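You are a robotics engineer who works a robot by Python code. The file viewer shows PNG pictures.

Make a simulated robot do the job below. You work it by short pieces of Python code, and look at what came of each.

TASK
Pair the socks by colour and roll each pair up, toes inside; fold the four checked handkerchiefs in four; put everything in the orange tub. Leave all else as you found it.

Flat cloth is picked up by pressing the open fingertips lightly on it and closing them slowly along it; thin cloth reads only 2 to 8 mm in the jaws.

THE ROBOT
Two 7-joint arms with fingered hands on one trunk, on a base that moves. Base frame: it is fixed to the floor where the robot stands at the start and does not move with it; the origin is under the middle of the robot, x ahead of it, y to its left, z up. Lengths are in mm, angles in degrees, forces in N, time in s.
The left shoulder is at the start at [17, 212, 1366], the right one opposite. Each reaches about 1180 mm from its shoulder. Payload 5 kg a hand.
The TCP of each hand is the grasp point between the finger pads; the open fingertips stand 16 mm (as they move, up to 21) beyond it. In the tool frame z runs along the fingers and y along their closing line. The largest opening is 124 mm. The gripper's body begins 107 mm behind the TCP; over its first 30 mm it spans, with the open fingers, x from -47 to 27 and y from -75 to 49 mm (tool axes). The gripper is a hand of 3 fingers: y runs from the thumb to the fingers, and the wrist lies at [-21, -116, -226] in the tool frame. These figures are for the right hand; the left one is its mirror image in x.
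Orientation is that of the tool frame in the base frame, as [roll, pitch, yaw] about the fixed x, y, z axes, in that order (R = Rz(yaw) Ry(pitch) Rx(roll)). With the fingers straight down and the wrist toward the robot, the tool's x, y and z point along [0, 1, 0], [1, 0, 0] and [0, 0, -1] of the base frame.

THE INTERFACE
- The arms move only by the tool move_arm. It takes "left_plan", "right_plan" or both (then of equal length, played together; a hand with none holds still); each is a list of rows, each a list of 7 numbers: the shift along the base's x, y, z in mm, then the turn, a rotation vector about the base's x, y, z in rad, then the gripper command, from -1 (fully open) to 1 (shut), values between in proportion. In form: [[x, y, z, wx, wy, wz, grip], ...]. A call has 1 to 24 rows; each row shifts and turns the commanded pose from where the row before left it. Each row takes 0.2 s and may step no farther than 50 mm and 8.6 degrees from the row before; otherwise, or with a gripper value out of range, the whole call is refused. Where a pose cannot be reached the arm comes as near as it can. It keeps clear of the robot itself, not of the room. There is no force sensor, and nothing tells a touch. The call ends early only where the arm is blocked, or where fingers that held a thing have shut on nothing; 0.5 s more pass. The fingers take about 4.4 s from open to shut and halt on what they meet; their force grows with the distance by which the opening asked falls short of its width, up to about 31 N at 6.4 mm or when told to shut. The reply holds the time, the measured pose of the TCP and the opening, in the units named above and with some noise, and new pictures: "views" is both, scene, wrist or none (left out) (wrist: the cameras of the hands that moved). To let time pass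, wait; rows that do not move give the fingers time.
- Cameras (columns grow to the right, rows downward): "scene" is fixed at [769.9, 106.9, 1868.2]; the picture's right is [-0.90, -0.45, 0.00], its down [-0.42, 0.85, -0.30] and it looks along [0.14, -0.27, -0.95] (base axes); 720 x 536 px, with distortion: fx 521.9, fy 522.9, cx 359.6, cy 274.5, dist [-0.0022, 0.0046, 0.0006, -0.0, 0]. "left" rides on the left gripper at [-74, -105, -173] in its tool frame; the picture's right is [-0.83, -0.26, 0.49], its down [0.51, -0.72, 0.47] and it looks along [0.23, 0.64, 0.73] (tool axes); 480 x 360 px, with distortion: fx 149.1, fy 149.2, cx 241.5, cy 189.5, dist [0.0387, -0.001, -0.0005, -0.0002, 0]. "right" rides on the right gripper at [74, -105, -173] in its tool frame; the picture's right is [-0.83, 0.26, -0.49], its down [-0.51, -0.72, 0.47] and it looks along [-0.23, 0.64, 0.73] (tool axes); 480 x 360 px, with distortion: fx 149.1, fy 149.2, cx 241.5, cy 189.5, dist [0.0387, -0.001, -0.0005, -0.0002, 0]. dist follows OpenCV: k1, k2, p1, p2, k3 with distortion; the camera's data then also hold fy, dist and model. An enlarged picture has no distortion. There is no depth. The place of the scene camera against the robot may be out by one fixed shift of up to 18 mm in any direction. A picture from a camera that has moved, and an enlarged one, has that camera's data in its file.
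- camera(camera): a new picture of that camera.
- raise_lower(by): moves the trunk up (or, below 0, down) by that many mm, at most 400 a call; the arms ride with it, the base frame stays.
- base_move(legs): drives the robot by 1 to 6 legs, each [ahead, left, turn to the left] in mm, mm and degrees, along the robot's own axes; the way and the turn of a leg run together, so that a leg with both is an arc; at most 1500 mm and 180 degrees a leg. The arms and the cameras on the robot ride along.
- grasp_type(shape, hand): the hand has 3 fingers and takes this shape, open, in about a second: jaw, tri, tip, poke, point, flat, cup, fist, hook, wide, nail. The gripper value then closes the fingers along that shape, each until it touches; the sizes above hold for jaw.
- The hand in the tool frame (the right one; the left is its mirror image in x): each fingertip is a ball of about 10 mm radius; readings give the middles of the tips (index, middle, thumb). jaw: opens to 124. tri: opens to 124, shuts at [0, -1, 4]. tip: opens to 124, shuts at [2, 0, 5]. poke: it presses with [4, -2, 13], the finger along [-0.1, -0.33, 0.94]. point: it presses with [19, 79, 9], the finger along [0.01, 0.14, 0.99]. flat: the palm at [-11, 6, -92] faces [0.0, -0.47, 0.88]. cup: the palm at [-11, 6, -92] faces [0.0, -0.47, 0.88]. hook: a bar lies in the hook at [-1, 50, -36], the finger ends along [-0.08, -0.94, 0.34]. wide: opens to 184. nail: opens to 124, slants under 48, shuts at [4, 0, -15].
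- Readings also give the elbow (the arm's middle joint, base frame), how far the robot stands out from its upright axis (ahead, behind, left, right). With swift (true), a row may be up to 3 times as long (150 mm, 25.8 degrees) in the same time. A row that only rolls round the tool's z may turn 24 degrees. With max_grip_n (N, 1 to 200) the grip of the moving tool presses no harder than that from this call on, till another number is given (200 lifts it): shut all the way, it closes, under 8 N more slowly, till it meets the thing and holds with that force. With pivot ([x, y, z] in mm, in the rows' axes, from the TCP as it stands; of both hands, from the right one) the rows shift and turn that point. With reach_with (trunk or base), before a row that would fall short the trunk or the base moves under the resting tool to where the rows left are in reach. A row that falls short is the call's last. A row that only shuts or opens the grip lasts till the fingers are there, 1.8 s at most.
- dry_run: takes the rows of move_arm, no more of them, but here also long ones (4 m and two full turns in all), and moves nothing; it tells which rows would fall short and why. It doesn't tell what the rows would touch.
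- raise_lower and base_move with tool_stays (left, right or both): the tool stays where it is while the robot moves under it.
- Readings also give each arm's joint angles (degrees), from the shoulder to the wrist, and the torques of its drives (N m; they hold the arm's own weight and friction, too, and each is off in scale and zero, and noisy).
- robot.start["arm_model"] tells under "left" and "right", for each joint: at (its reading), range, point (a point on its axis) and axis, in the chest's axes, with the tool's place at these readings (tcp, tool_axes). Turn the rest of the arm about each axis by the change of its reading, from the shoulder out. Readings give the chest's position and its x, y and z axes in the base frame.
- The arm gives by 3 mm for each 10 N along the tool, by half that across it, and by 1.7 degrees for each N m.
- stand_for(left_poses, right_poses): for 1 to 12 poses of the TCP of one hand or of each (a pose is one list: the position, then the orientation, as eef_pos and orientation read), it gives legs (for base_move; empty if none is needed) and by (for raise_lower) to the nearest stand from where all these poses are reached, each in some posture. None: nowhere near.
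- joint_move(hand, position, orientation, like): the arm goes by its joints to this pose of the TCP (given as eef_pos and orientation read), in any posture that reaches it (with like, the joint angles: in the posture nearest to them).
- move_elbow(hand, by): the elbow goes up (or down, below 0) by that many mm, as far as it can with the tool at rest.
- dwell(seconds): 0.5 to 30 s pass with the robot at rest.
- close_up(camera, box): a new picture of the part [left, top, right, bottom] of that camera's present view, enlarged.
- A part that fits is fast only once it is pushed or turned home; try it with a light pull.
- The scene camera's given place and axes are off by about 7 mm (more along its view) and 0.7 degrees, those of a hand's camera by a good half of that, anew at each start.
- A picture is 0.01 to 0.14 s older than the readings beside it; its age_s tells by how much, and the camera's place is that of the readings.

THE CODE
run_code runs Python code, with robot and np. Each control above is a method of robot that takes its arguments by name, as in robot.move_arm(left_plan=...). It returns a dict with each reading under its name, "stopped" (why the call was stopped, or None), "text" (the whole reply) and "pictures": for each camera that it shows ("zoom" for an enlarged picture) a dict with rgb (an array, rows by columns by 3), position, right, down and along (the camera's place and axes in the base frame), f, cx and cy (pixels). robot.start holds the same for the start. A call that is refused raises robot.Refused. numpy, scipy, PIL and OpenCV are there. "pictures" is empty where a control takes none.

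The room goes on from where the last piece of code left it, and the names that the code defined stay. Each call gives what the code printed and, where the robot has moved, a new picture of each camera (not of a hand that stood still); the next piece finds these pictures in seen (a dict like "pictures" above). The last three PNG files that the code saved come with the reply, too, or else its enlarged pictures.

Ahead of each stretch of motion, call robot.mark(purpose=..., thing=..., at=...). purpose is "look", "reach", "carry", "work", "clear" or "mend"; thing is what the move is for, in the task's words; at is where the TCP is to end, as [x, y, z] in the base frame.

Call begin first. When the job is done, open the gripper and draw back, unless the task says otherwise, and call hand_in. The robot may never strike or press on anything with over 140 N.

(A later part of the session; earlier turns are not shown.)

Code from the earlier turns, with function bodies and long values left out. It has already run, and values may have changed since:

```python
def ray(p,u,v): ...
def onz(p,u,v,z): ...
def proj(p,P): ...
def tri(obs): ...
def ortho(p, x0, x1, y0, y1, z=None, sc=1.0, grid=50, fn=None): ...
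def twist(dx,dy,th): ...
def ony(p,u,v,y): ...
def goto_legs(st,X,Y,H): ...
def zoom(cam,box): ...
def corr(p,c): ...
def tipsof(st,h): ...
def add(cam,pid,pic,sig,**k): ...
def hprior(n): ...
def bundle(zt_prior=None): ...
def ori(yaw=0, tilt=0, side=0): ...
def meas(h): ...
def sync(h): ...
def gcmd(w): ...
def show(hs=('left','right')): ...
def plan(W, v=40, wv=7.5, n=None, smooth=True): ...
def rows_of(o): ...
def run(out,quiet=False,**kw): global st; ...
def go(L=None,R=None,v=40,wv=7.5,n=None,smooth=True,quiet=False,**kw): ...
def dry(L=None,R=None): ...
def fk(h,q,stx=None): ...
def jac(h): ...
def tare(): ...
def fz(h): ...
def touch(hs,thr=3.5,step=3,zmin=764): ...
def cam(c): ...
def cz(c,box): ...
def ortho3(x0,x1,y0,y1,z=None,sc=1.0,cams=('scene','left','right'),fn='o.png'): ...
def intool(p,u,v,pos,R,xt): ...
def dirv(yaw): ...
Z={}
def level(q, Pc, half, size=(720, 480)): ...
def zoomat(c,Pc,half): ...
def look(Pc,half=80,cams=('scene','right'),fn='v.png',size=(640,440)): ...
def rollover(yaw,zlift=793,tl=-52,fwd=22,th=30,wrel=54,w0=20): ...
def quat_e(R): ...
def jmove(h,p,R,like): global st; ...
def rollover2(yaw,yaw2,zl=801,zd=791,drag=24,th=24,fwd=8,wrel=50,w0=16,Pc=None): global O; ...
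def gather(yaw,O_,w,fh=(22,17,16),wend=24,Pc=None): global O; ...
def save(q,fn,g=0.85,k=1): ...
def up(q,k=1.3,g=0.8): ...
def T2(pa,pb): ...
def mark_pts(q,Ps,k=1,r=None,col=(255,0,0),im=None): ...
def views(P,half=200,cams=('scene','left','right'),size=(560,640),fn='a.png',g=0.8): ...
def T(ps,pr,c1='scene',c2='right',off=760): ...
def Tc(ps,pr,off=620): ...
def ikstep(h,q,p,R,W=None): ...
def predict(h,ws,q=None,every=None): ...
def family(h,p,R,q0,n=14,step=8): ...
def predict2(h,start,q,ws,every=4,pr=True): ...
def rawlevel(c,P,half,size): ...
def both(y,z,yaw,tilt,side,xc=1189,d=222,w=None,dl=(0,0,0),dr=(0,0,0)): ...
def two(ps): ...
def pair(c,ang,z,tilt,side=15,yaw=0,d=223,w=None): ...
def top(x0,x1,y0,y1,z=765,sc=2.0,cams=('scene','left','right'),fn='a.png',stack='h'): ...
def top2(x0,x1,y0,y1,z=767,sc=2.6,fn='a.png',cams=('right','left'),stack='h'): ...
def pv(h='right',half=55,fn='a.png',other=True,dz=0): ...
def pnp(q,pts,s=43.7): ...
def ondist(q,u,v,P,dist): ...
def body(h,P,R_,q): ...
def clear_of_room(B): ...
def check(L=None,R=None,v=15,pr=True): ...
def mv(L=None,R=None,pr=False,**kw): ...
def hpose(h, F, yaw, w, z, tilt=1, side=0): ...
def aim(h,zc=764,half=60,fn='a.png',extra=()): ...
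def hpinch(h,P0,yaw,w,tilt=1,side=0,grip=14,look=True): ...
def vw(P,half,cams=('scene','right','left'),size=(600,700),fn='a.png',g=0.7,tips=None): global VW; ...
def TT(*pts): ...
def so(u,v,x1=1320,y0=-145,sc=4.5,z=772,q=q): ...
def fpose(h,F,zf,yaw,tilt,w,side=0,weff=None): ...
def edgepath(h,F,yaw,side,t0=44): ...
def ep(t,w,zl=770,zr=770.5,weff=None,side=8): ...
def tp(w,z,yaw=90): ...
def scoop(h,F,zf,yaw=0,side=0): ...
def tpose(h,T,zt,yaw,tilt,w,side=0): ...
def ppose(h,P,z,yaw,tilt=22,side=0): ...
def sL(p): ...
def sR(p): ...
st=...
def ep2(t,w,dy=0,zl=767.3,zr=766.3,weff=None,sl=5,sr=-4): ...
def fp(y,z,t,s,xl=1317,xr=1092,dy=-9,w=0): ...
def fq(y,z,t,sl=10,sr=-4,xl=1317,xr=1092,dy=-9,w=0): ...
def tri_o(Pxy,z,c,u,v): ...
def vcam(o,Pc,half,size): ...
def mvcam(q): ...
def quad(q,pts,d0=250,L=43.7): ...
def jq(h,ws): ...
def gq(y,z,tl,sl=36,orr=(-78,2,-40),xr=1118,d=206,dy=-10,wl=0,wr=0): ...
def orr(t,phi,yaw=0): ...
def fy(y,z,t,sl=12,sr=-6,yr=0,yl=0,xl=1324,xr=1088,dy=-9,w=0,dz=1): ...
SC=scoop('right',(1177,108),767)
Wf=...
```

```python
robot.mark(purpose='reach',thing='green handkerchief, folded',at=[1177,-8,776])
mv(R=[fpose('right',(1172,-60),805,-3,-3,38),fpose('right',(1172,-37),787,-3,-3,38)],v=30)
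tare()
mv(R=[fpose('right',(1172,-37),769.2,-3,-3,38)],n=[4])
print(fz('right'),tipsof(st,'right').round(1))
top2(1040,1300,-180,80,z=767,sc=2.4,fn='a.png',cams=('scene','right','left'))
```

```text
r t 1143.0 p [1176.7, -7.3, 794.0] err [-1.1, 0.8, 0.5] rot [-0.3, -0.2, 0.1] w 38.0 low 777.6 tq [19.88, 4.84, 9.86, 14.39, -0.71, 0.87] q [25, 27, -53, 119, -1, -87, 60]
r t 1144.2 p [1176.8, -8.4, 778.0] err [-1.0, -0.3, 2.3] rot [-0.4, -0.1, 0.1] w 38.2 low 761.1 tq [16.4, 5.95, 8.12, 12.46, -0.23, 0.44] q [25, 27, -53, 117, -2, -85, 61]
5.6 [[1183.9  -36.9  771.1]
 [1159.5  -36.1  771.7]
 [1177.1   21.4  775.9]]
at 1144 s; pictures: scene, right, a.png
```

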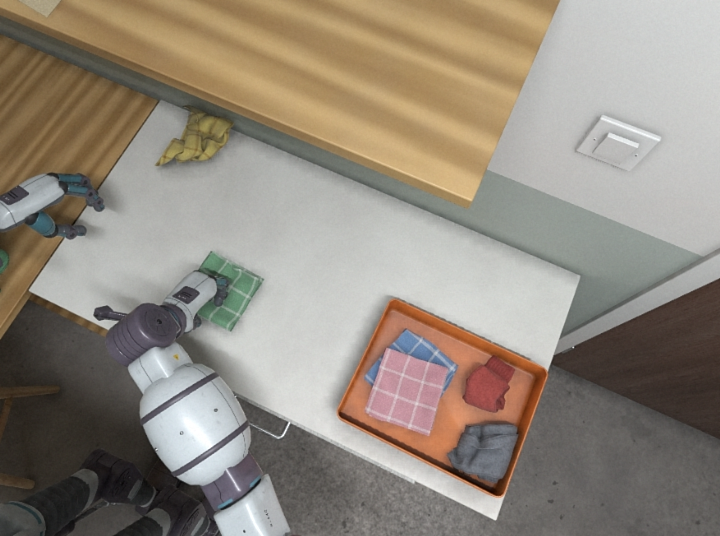

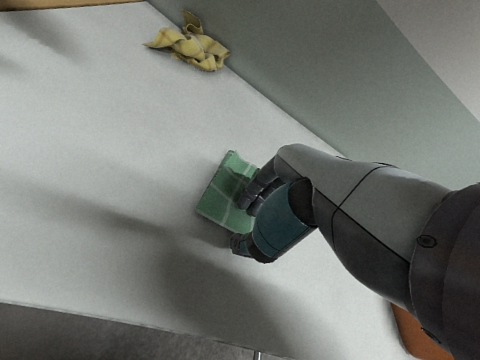

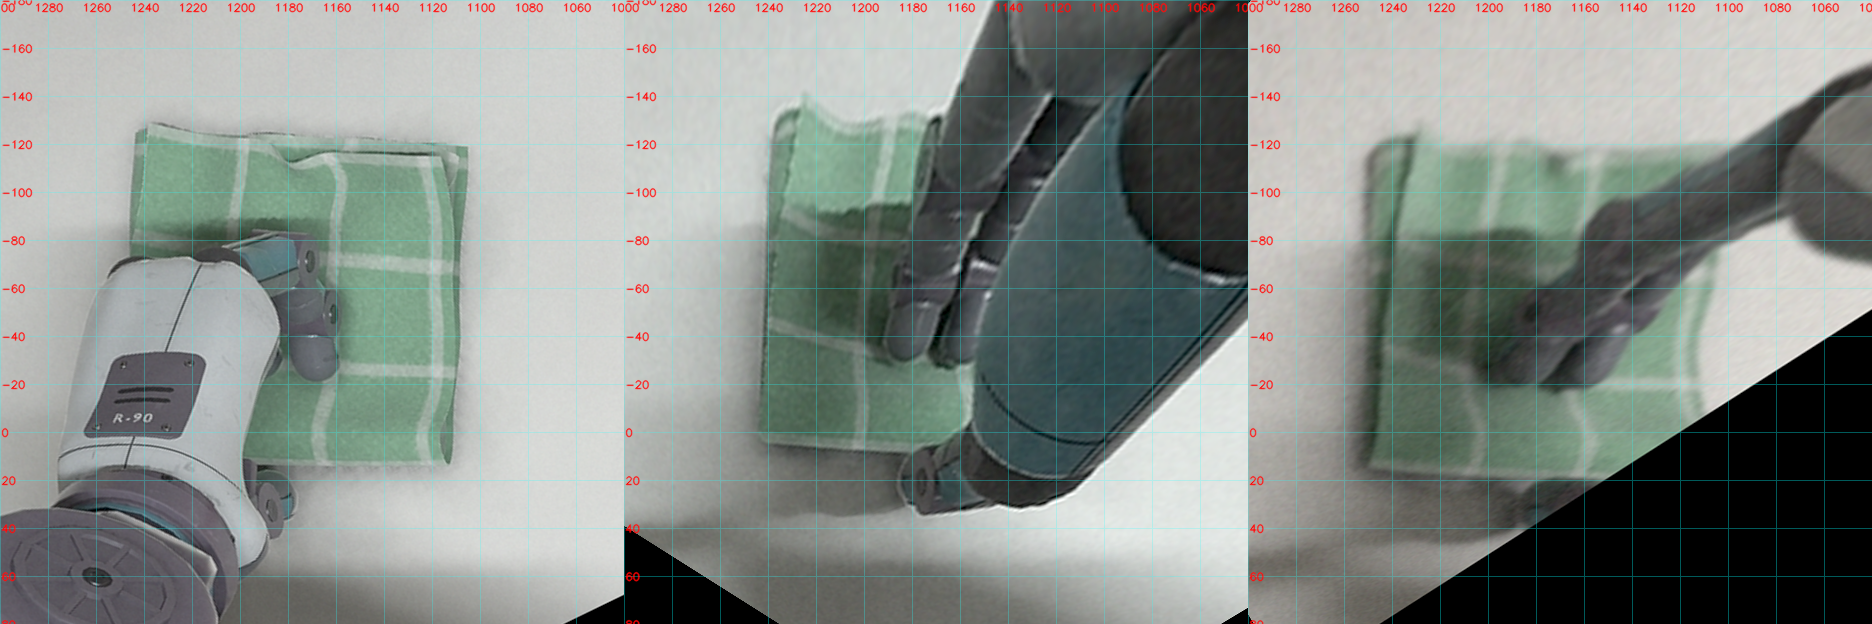

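```python
robot.mark(purpose='work',thing='green handkerchief: slide its spine over the table edge',at=[1174,132,750])
mv(R=[fpose('right',(1171,15),768.5,-2,-3,38),fpose('right',(1170,68),767.6,0,-3,38),fpose('right',(1170,90),767.8,0,24,38,1),fpose('right',(1170,109),767.0,0,49,38,1.5)],n=[5,5,5,5],pr=True)
print(fz('right'),tipsof(st,'right').round(1))
top2(1040,1300,-60,200,z=767,sc=2.4,fn='a.png',cams=('scene','left'))
vw((1169,125,765),80,cams=('scene','right'),size=(800,700),fn='b.png')
```

```text
r OK  end [5, 33, -72, 109, -85, -75, 102] margin [71, 50, 75, 17, 79, 28, 70] j6 -87.0 -72.0 step 6.0 err 0.0 room 54
arms apart 136
r t 1148.7 p [1173.6, 131.4, 750.1] err [-0.8, -0.6, 2.2] rot [-0.1, 0.0, 0.3] w 39.2 low 715.4 tq [1.78, 6.83, 2.15, 13.15, -0.7, -0.3] q [5, 33, -72, 110, -85, -75, 102]
4.7 [[1182.6  108.3  768.5]
 [1158.   108.3  769.5]
 [1172.2  148.3  725.4]]
at 1149 s; pictures: scene, right, a.png, b.png
```

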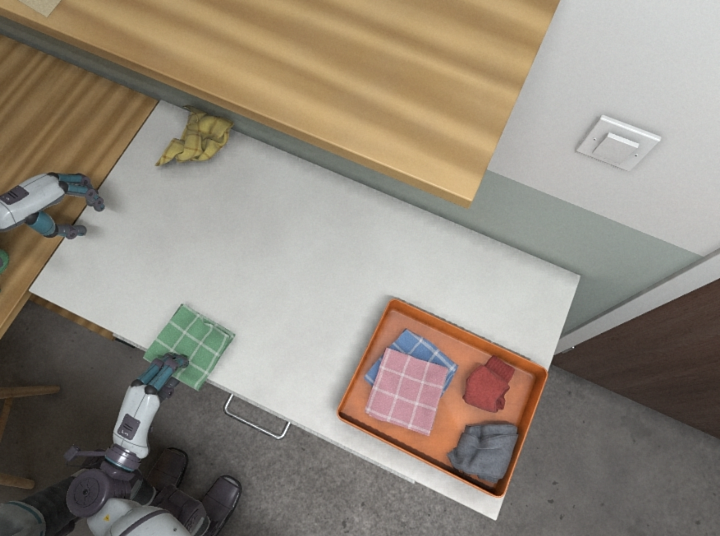

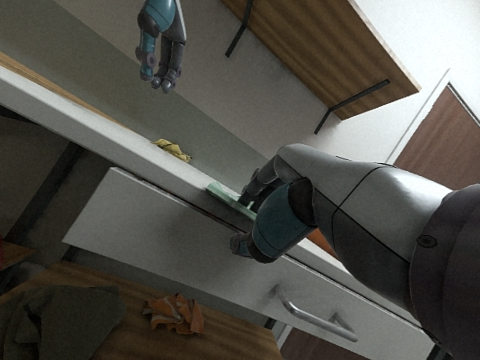

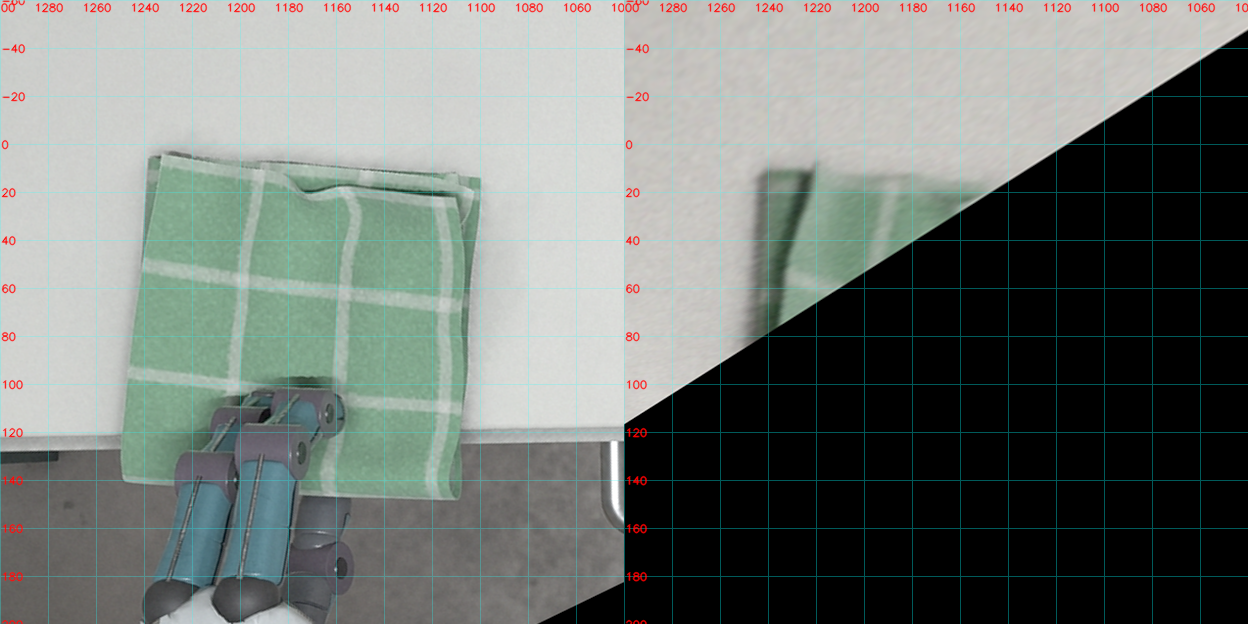

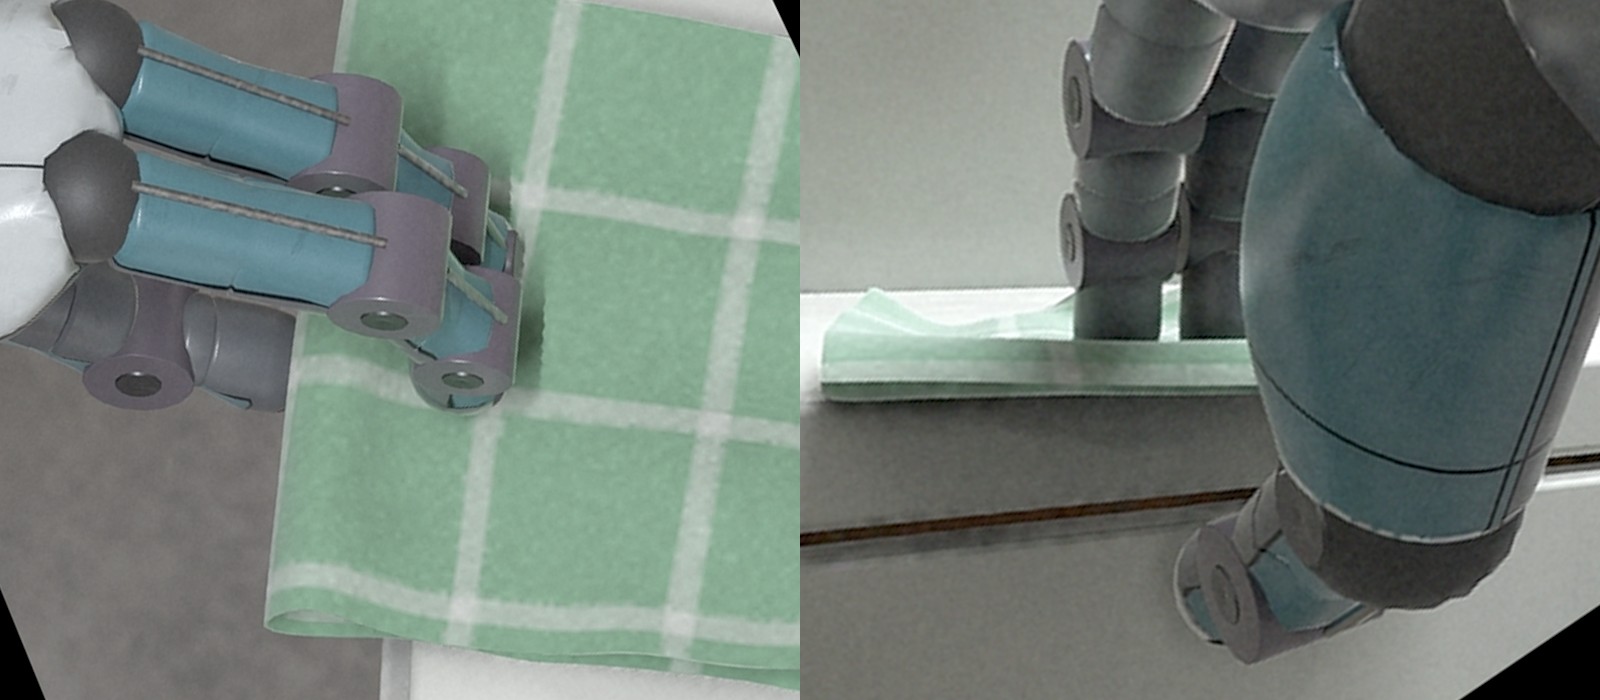

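```python
robot.mark(purpose='reach',thing='green handkerchief: pinch its spine',at=[1174,124,763])
mv(R=scoop('right',(1170,110),766.8),n=[4,3,3,3],max_grip_n=18)
print(fz('right'),tipsof(st,'right').round(1))
vw((1169,125,765),70,cams=('scene','right'),size=(800,700),fn='b.png')
top2(600,860,-200,90,z=775,sc=3,fn='a.png',cams=('scene',))
```

```text
r t 1152.0 p [1174.0, 124.3, 764.0] err [-0.3, -0.0, 1.6] rot [-0.4, -0.2, -0.0] w 8.1 low 746.6 tq [1.92, 8.0, 2.88, 13.68, -0.92, -0.24] q [6, 33, -73, 109, -89, -75, 105]
3.5 [[1183.   113.9  772.5]
 [1159.4  115.3  770.7]
 [1175.4  128.1  756.6]]
at 1152 s; pictures: scene, right, b.png, a.png
```

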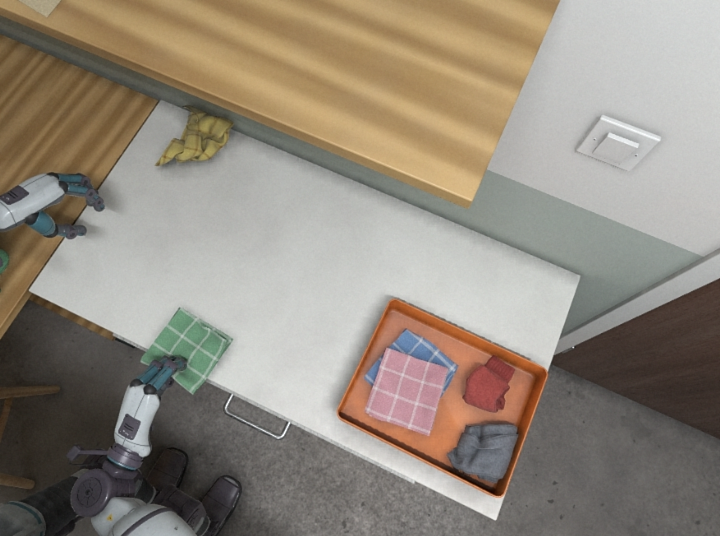

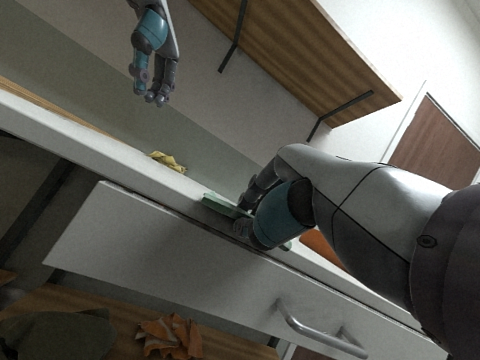

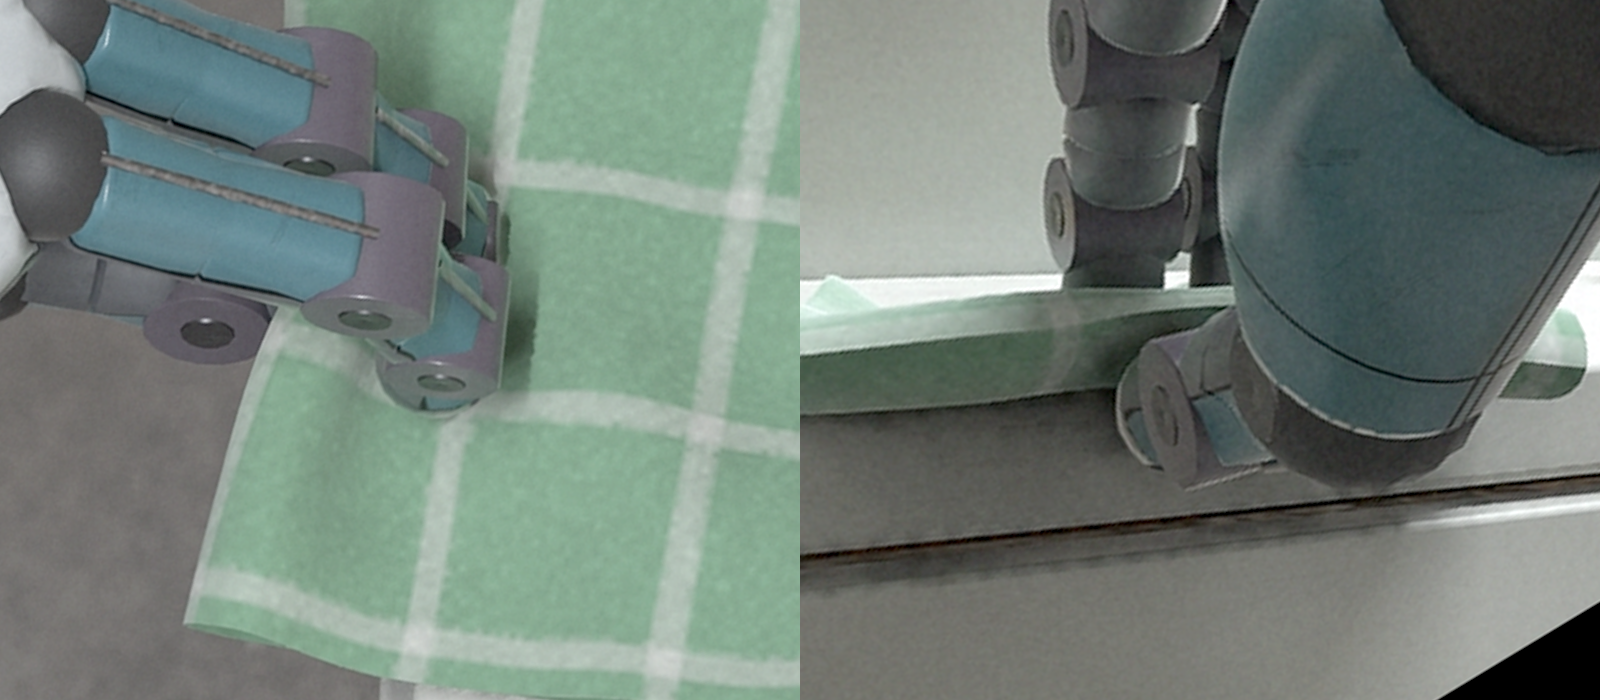

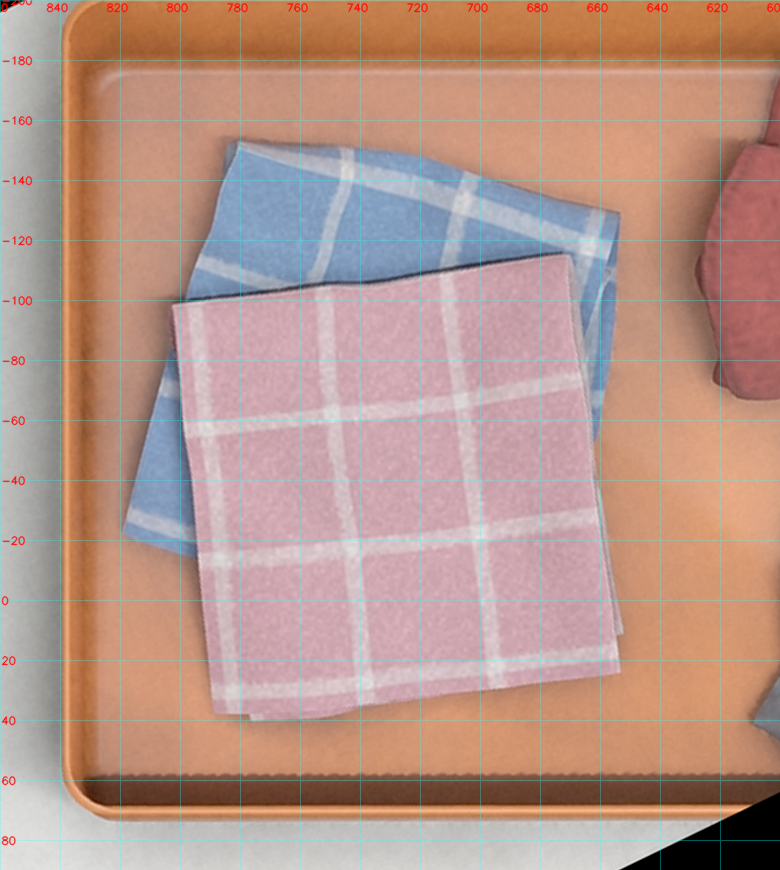

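```python
A=[((1174,114,805),ori(0,49,0),0),((1145,45,900),ori(0,25,0),0),((1040,0,950),ori(0,-8,0),0)]
B=[((880,30,966),ori(0,-20,0),0),((733,72,965),ori(0,-28,0),0)]
robot.mark(purpose='carry',thing='green handkerchief, folded, to the orange tub',at=[728,-82,808])
mv(R=A+B,v=30,pr=True)
vw((770,80,890),100,cams=('scene','right'),size=(900,800),fn='b.png')
```

```text
r OK  end [-11, 82, 6, 123, 70, -74, 33] margin [55, 56, 74, 5, 75, 17, 67] j6 -98.0 -73.0 step 7.1 err 0.0001 room 116
arms apart 180
r t 1157.6 p [732.4, 72.4, 966.0] err [-0.6, 0.4, 1.0] rot [-0.1, 0.0, -0.1] w 6.7 low 947.9 tq [13.78, 30.68, 16.93, 2.66, 0.1, 0.54] q [-13, 81, 9, 123, 70, -75, 33]
at 1158 s; pictures: scene, right, b.png
```

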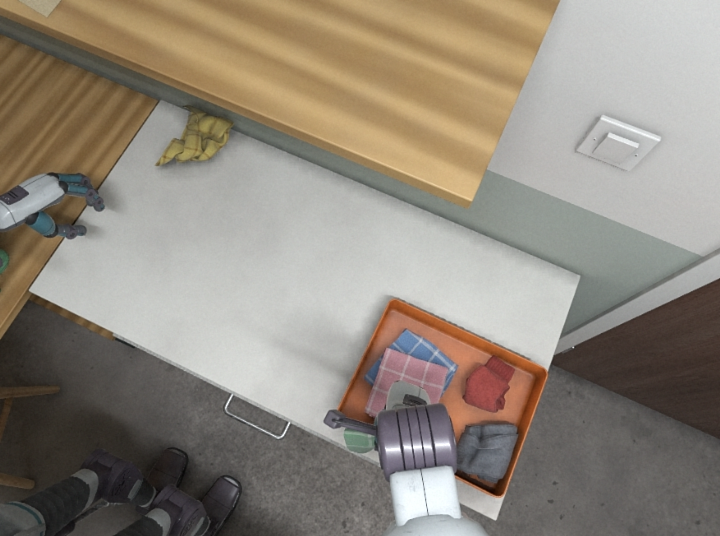

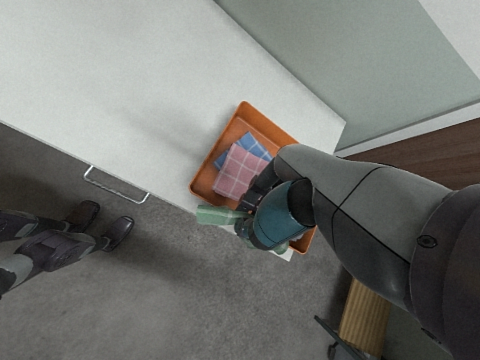

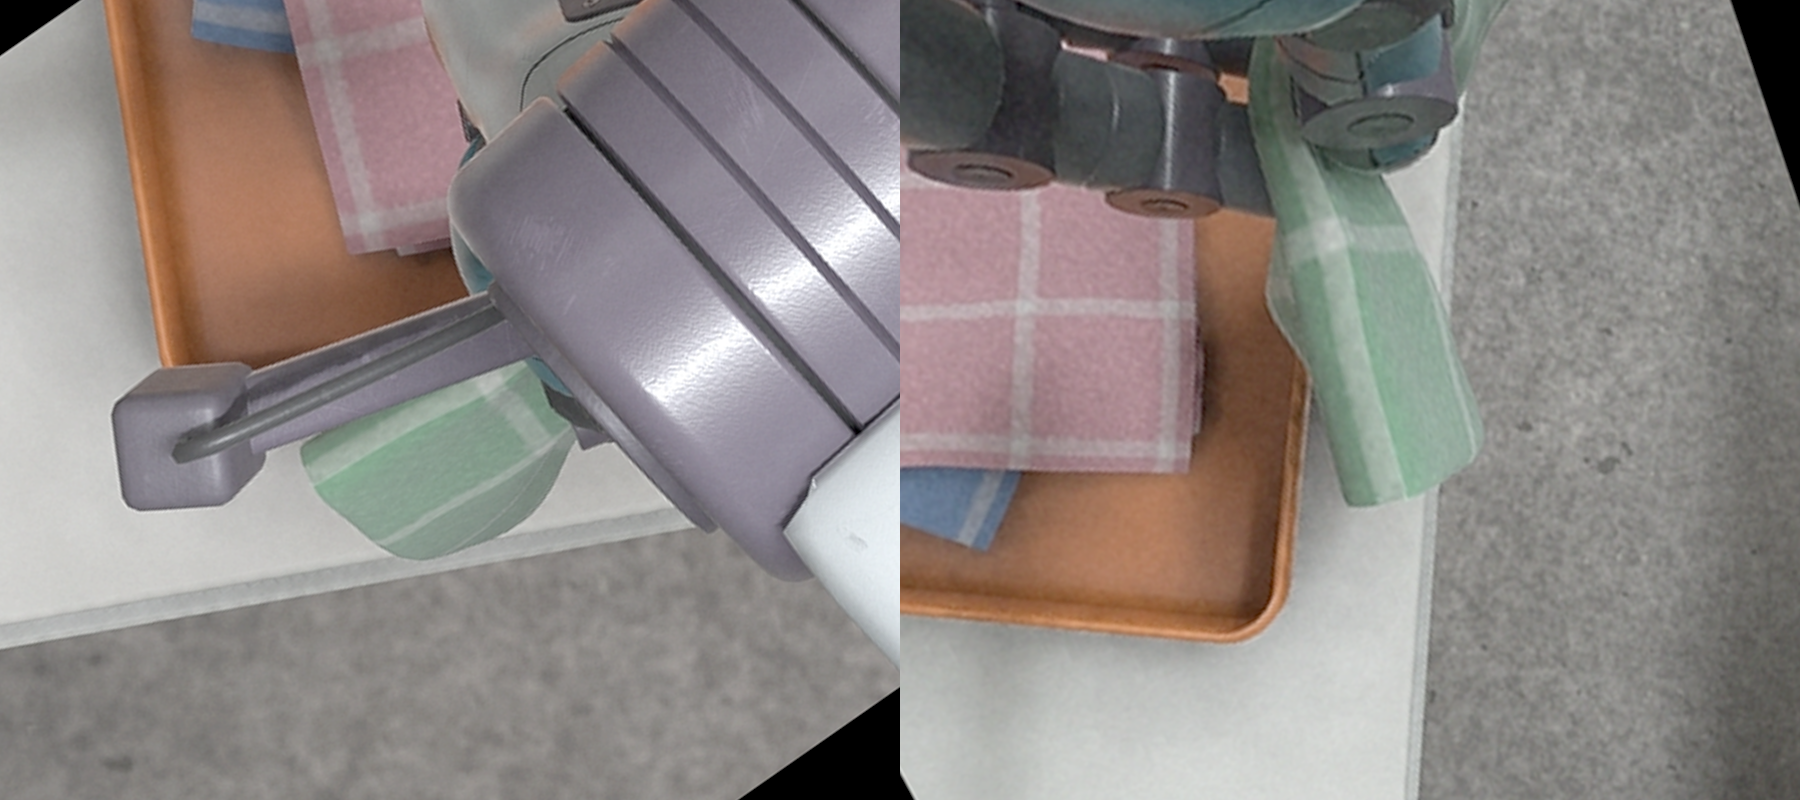

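```python
C=[((731,72,917),ori(0,-28,0),0),((730,28,872),ori(0,-26,0),0),((729,-15,836),ori(0,-24,0),0),((728,-56,815),ori(0,-22,0),0)]
mv(R=C,v=22,pr=True)
vw((740,-10,800),110,cams=('scene','right'),size=(900,800),fn='b.png')
```

```text
r OK  end [19, 58, -21, 101, 52, -73, 21] margin [54, 65, 126, 21, 94, 41, 139] j6 -74.0 -71.0 step 3.4 err 0.0 room 35
arms apart 568
r t 1160.7 p [727.2, -56.0, 815.1] err [-0.8, 0.0, 0.1] rot [-0.1, -0.1, 0.1] w 6.7 low 797.8 tq [19.97, 30.25, 16.66, 8.97, 0.1, 0.8] q [19, 58, -20, 101, 52, -73, 21]
at 1161 s; pictures: scene, right, b.png
```

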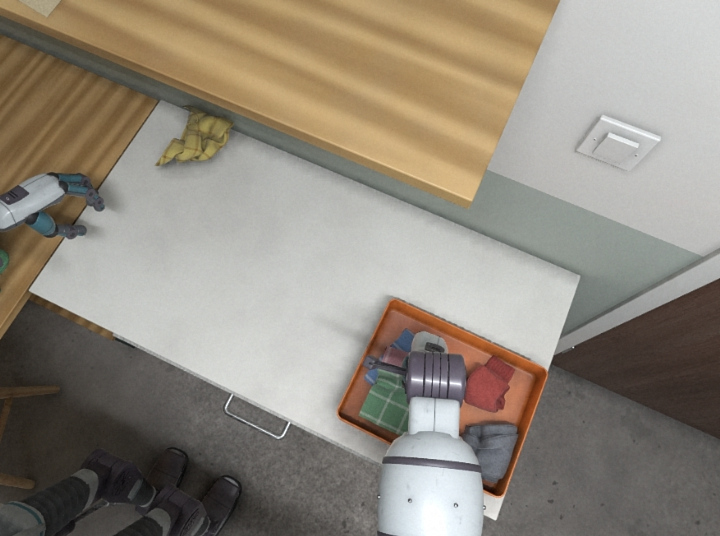

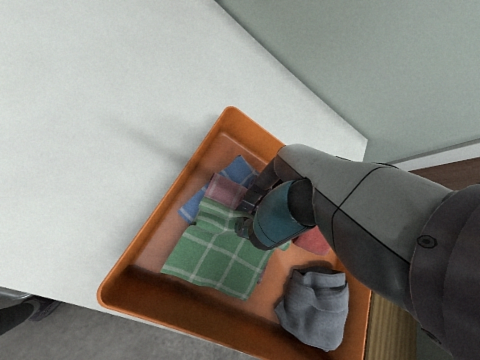

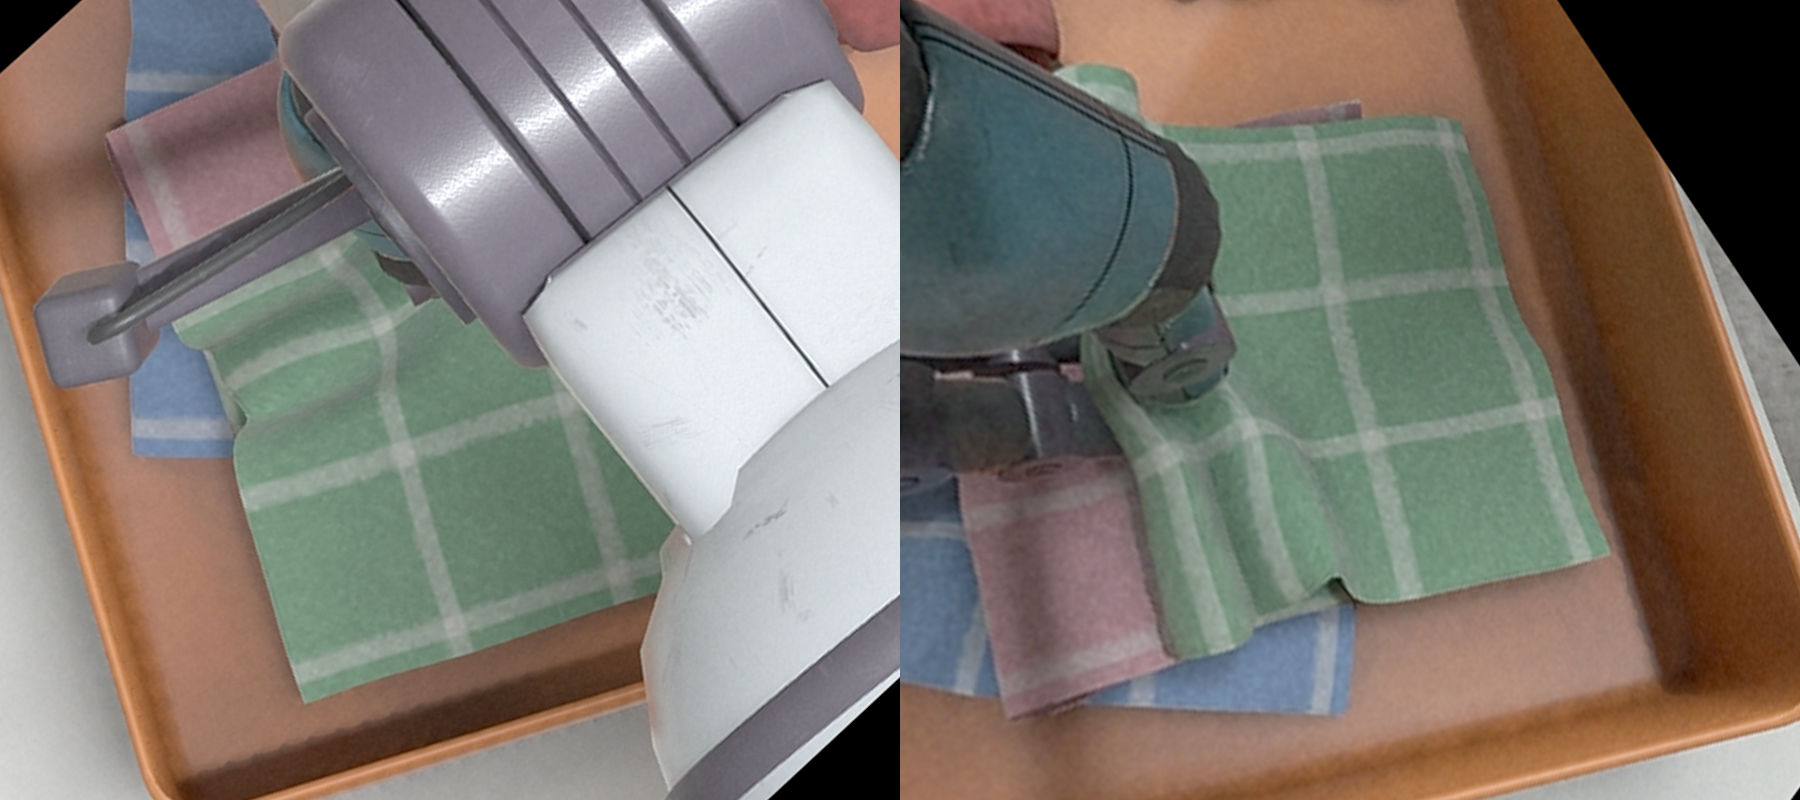

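```python
mv(R=[((728,-72,809),ori(0,-20,0),0)],n=[2])
robot.mark(purpose='clear',thing='green handkerchief',at=[735,-95,850])
mv(R=[((728,-77,808),ori(0,-9,0),16),((728,-90,814),ori(0,4,0),36),((730,-97,848),ori(0,6,0),38)],n=[4,5,3])
vw((740,-30,790),120,cams=('scene','right'),size=(900,800),fn='b.png')
```

```text
r t 1161.5 p [728.0, -72.0, 809.6] err [0.0, 0.0, 0.6] rot [-0.1, -0.1, -0.0] w 6.7 low 792.5 tq [20.45, 29.88, 16.54, 8.91, -0.01, 0.85] q [20, 57, -20, 99, 50, -71, 20]
r t 1164.3 p [729.6, -97.1, 849.1] err [-0.4, -0.1, 1.1] rot [-0.2, -0.1, 0.3] w 36.7 low 832.2 tq [15.22, 28.95, 16.24, 8.87, -0.13, 1.41] q [2, 58, -8, 110, 36, -47, 29]
at 1164 s; pictures: scene, right, b.png
```

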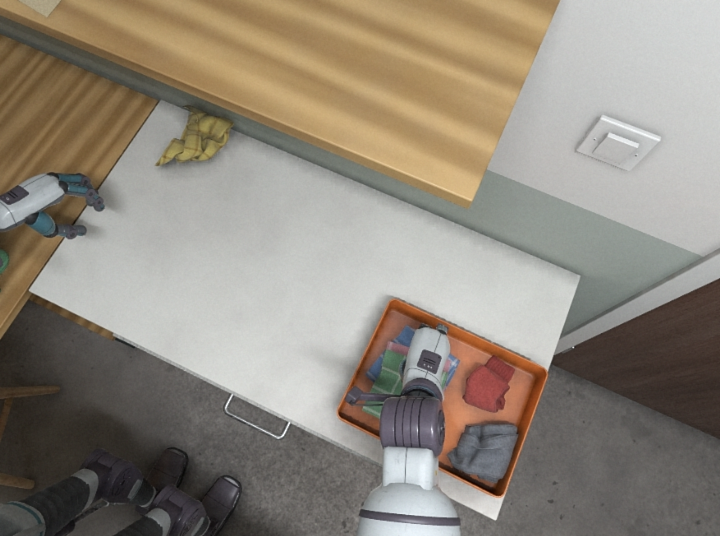

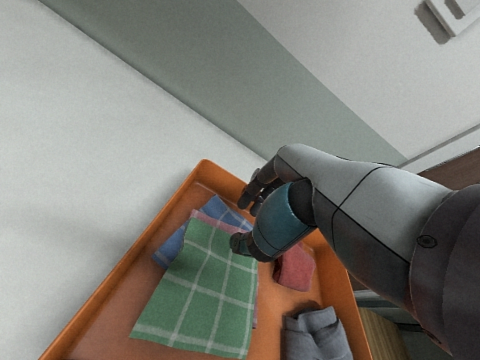

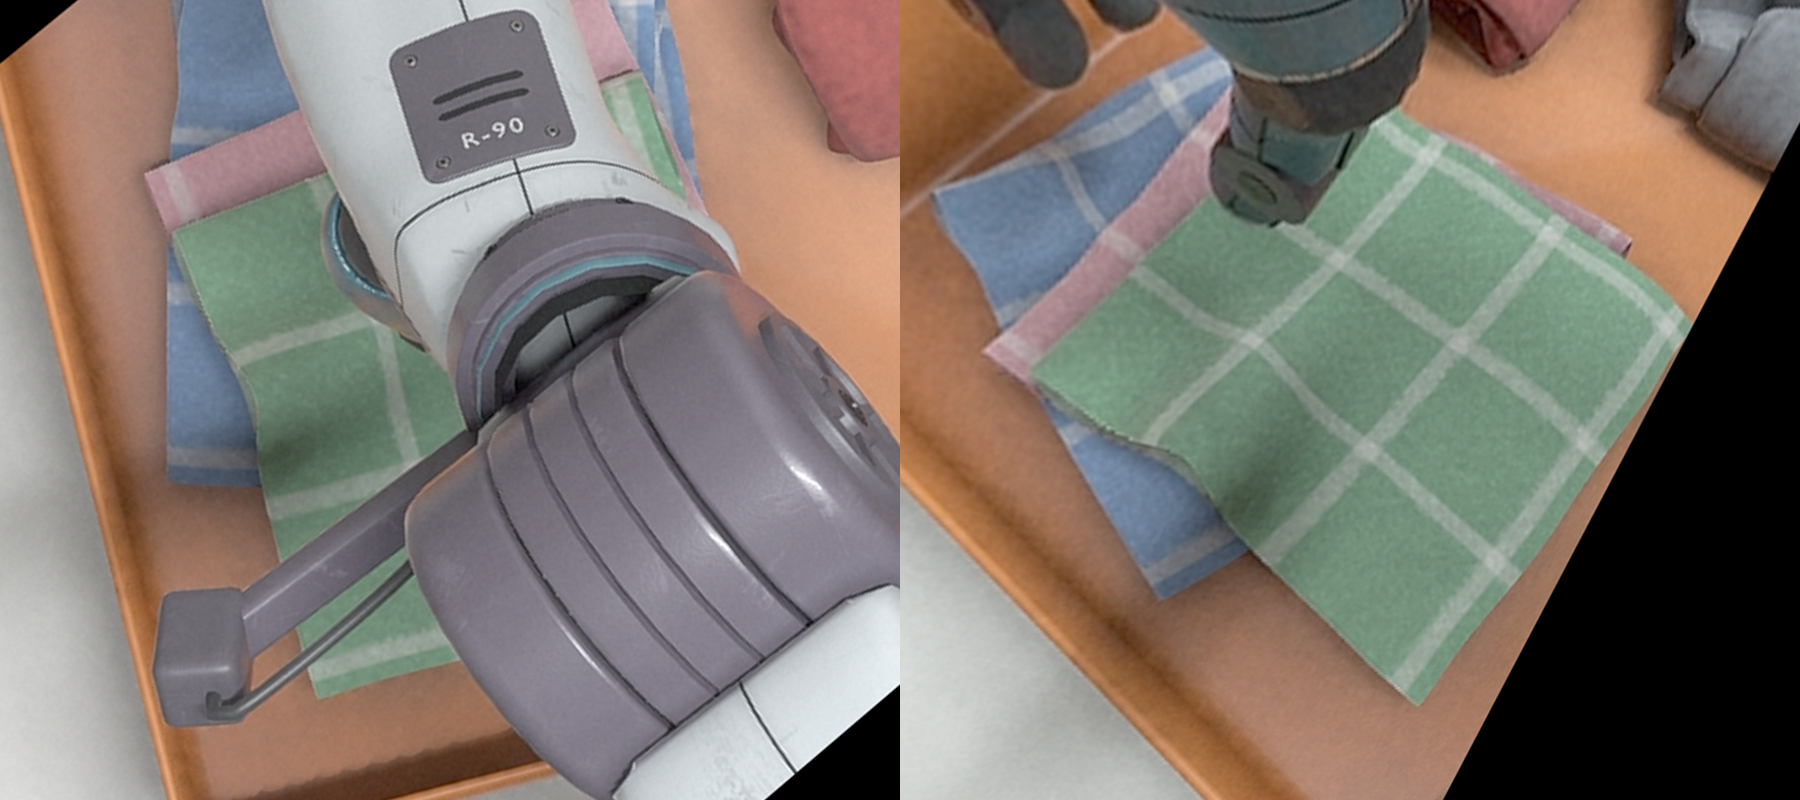

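```python
robot.mark(purpose='reach',thing='yellow handkerchief: a corner',at=[1465,-260,790])
RW=[((760,-100,905),ori(5,10,-5),38),((950,-130,915),ori(12,12,-20),38),((1130,-170,900),ori(25,15,-25),38)]
LW=[((1455,-70,890),ori(-5,15,8),38),((1475,-130,875),ori(-5,16,5),38),((1495,-200,850),ori(-5,18,0),38)]
if check(L=LW,R=RW):
    mv(L=LW,R=RW,v=35)
    vw((1435,-330,790),115,cams=('scene','left','right'),size=(630,630),fn='b.png')
```

```text
l OK  end [32, 55, -44, 107, 11, -42, 55] margin [84, 78, 103, 17, 151, 71, 104] j6 -44.0 -42.0 step 0.9 err 0.0001 room 151
r OK  end [30, 35, -32, 105, 56, -46, 11] margin [67, 58, 115, 29, 108, 68, 143] j6 -47.0 -42.0 step 2.3 err 0.0001 room 116
arms apart 311 tcp dist 369..722 end 369
l t 1167.7 p [1494.3, -200.6, 851.1] err [-0.7, -0.6, 1.1] rot [-0.1, 0.5, 0.1] w 38.0 low 828.7 tq [25.06, 19.51, 17.4, 8.11, -1.21, 1.17] q [31, 54, -44, 107, 11, -42, 55]
r t 1167.7 p [1129.4, -169.6, 900.9] err [-0.6, 0.4, 0.9] rot [-0.0, -0.4, -0.1] w 37.4 low 880.0 tq [26.46, 13.06, 13.46, 12.75, 0.54, 1.84] q [30, 36, -32, 105, 57, -45, 11]
at 1168 s; pictures: scene, right, left, b.png
```

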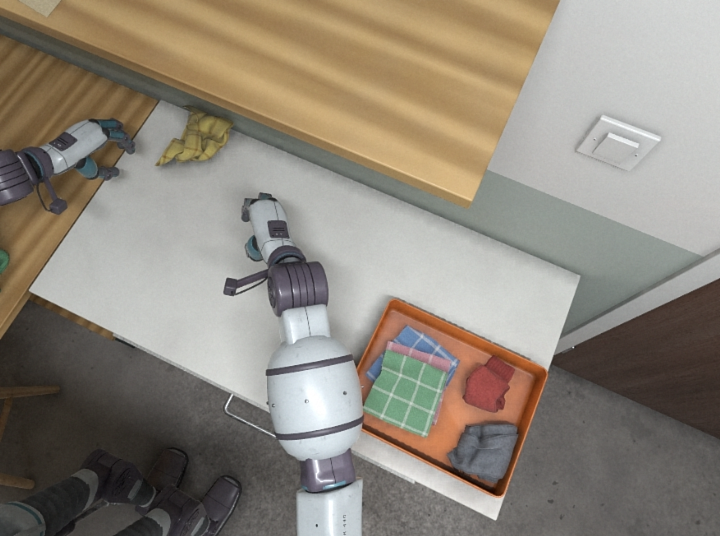

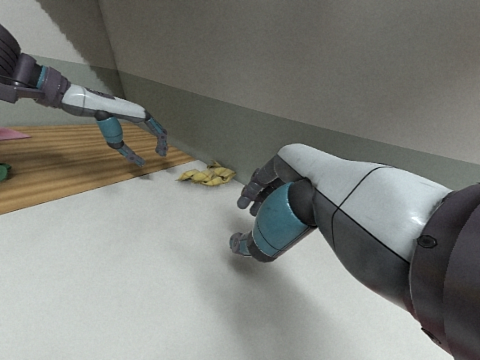

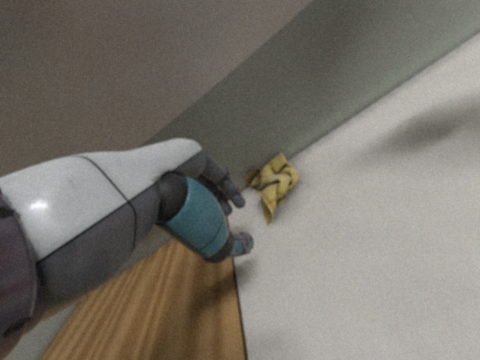

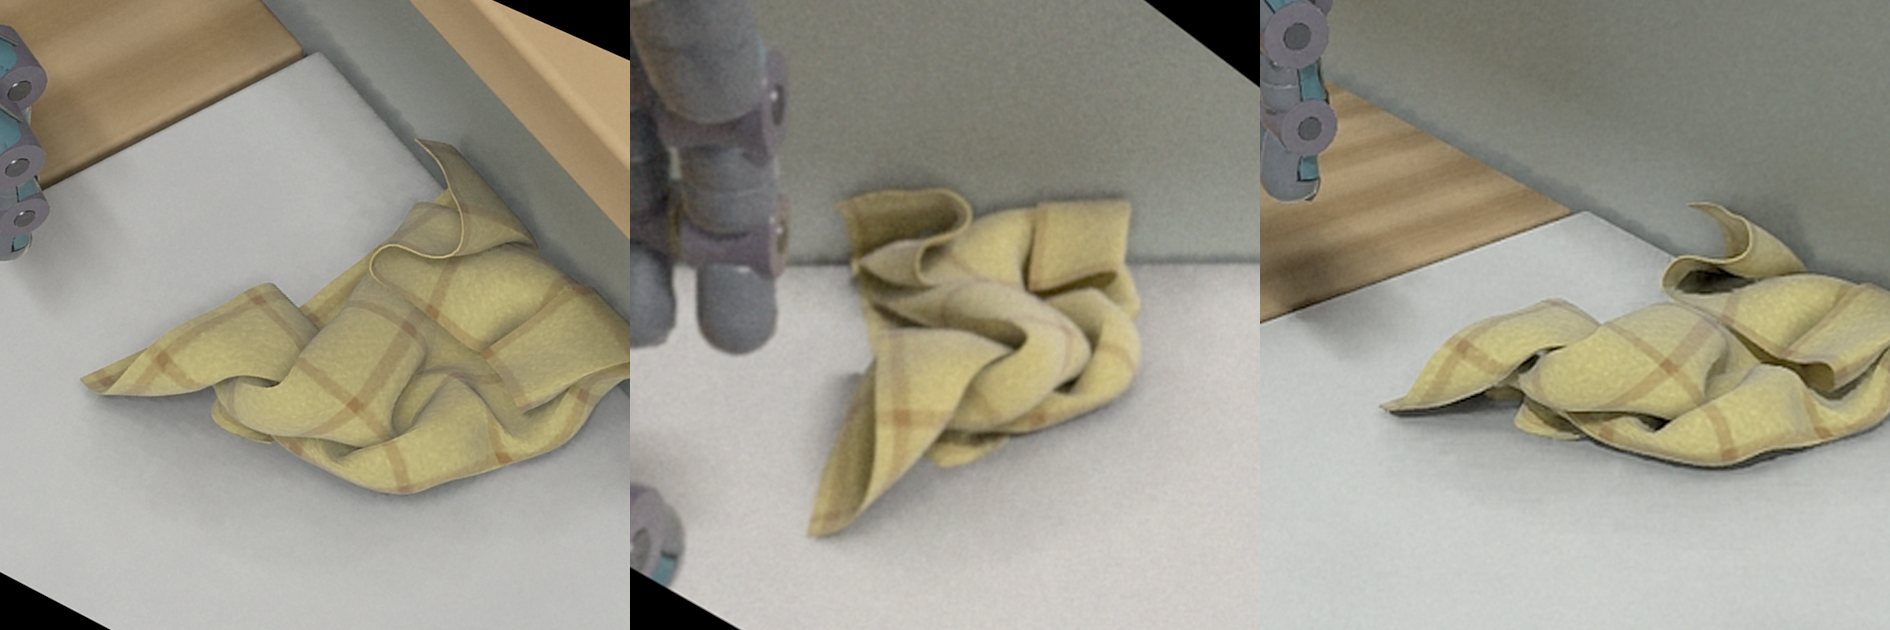

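```python
vw((1415,-385,805),75,cams=('scene','left'),size=(930,750),fn='a.png'); Za=dict(Z)
vw((1415,-385,805),75,cams=('scene','right'),size=(930,750),fn='b.png'); Za['right']=Z['right']
vw((1460,-275,775),55,cams=('scene','left','right'),size=(630,630),fn='c.png')
```

```text
at 1168 s; pictures: a.png, b.png, c.png
```

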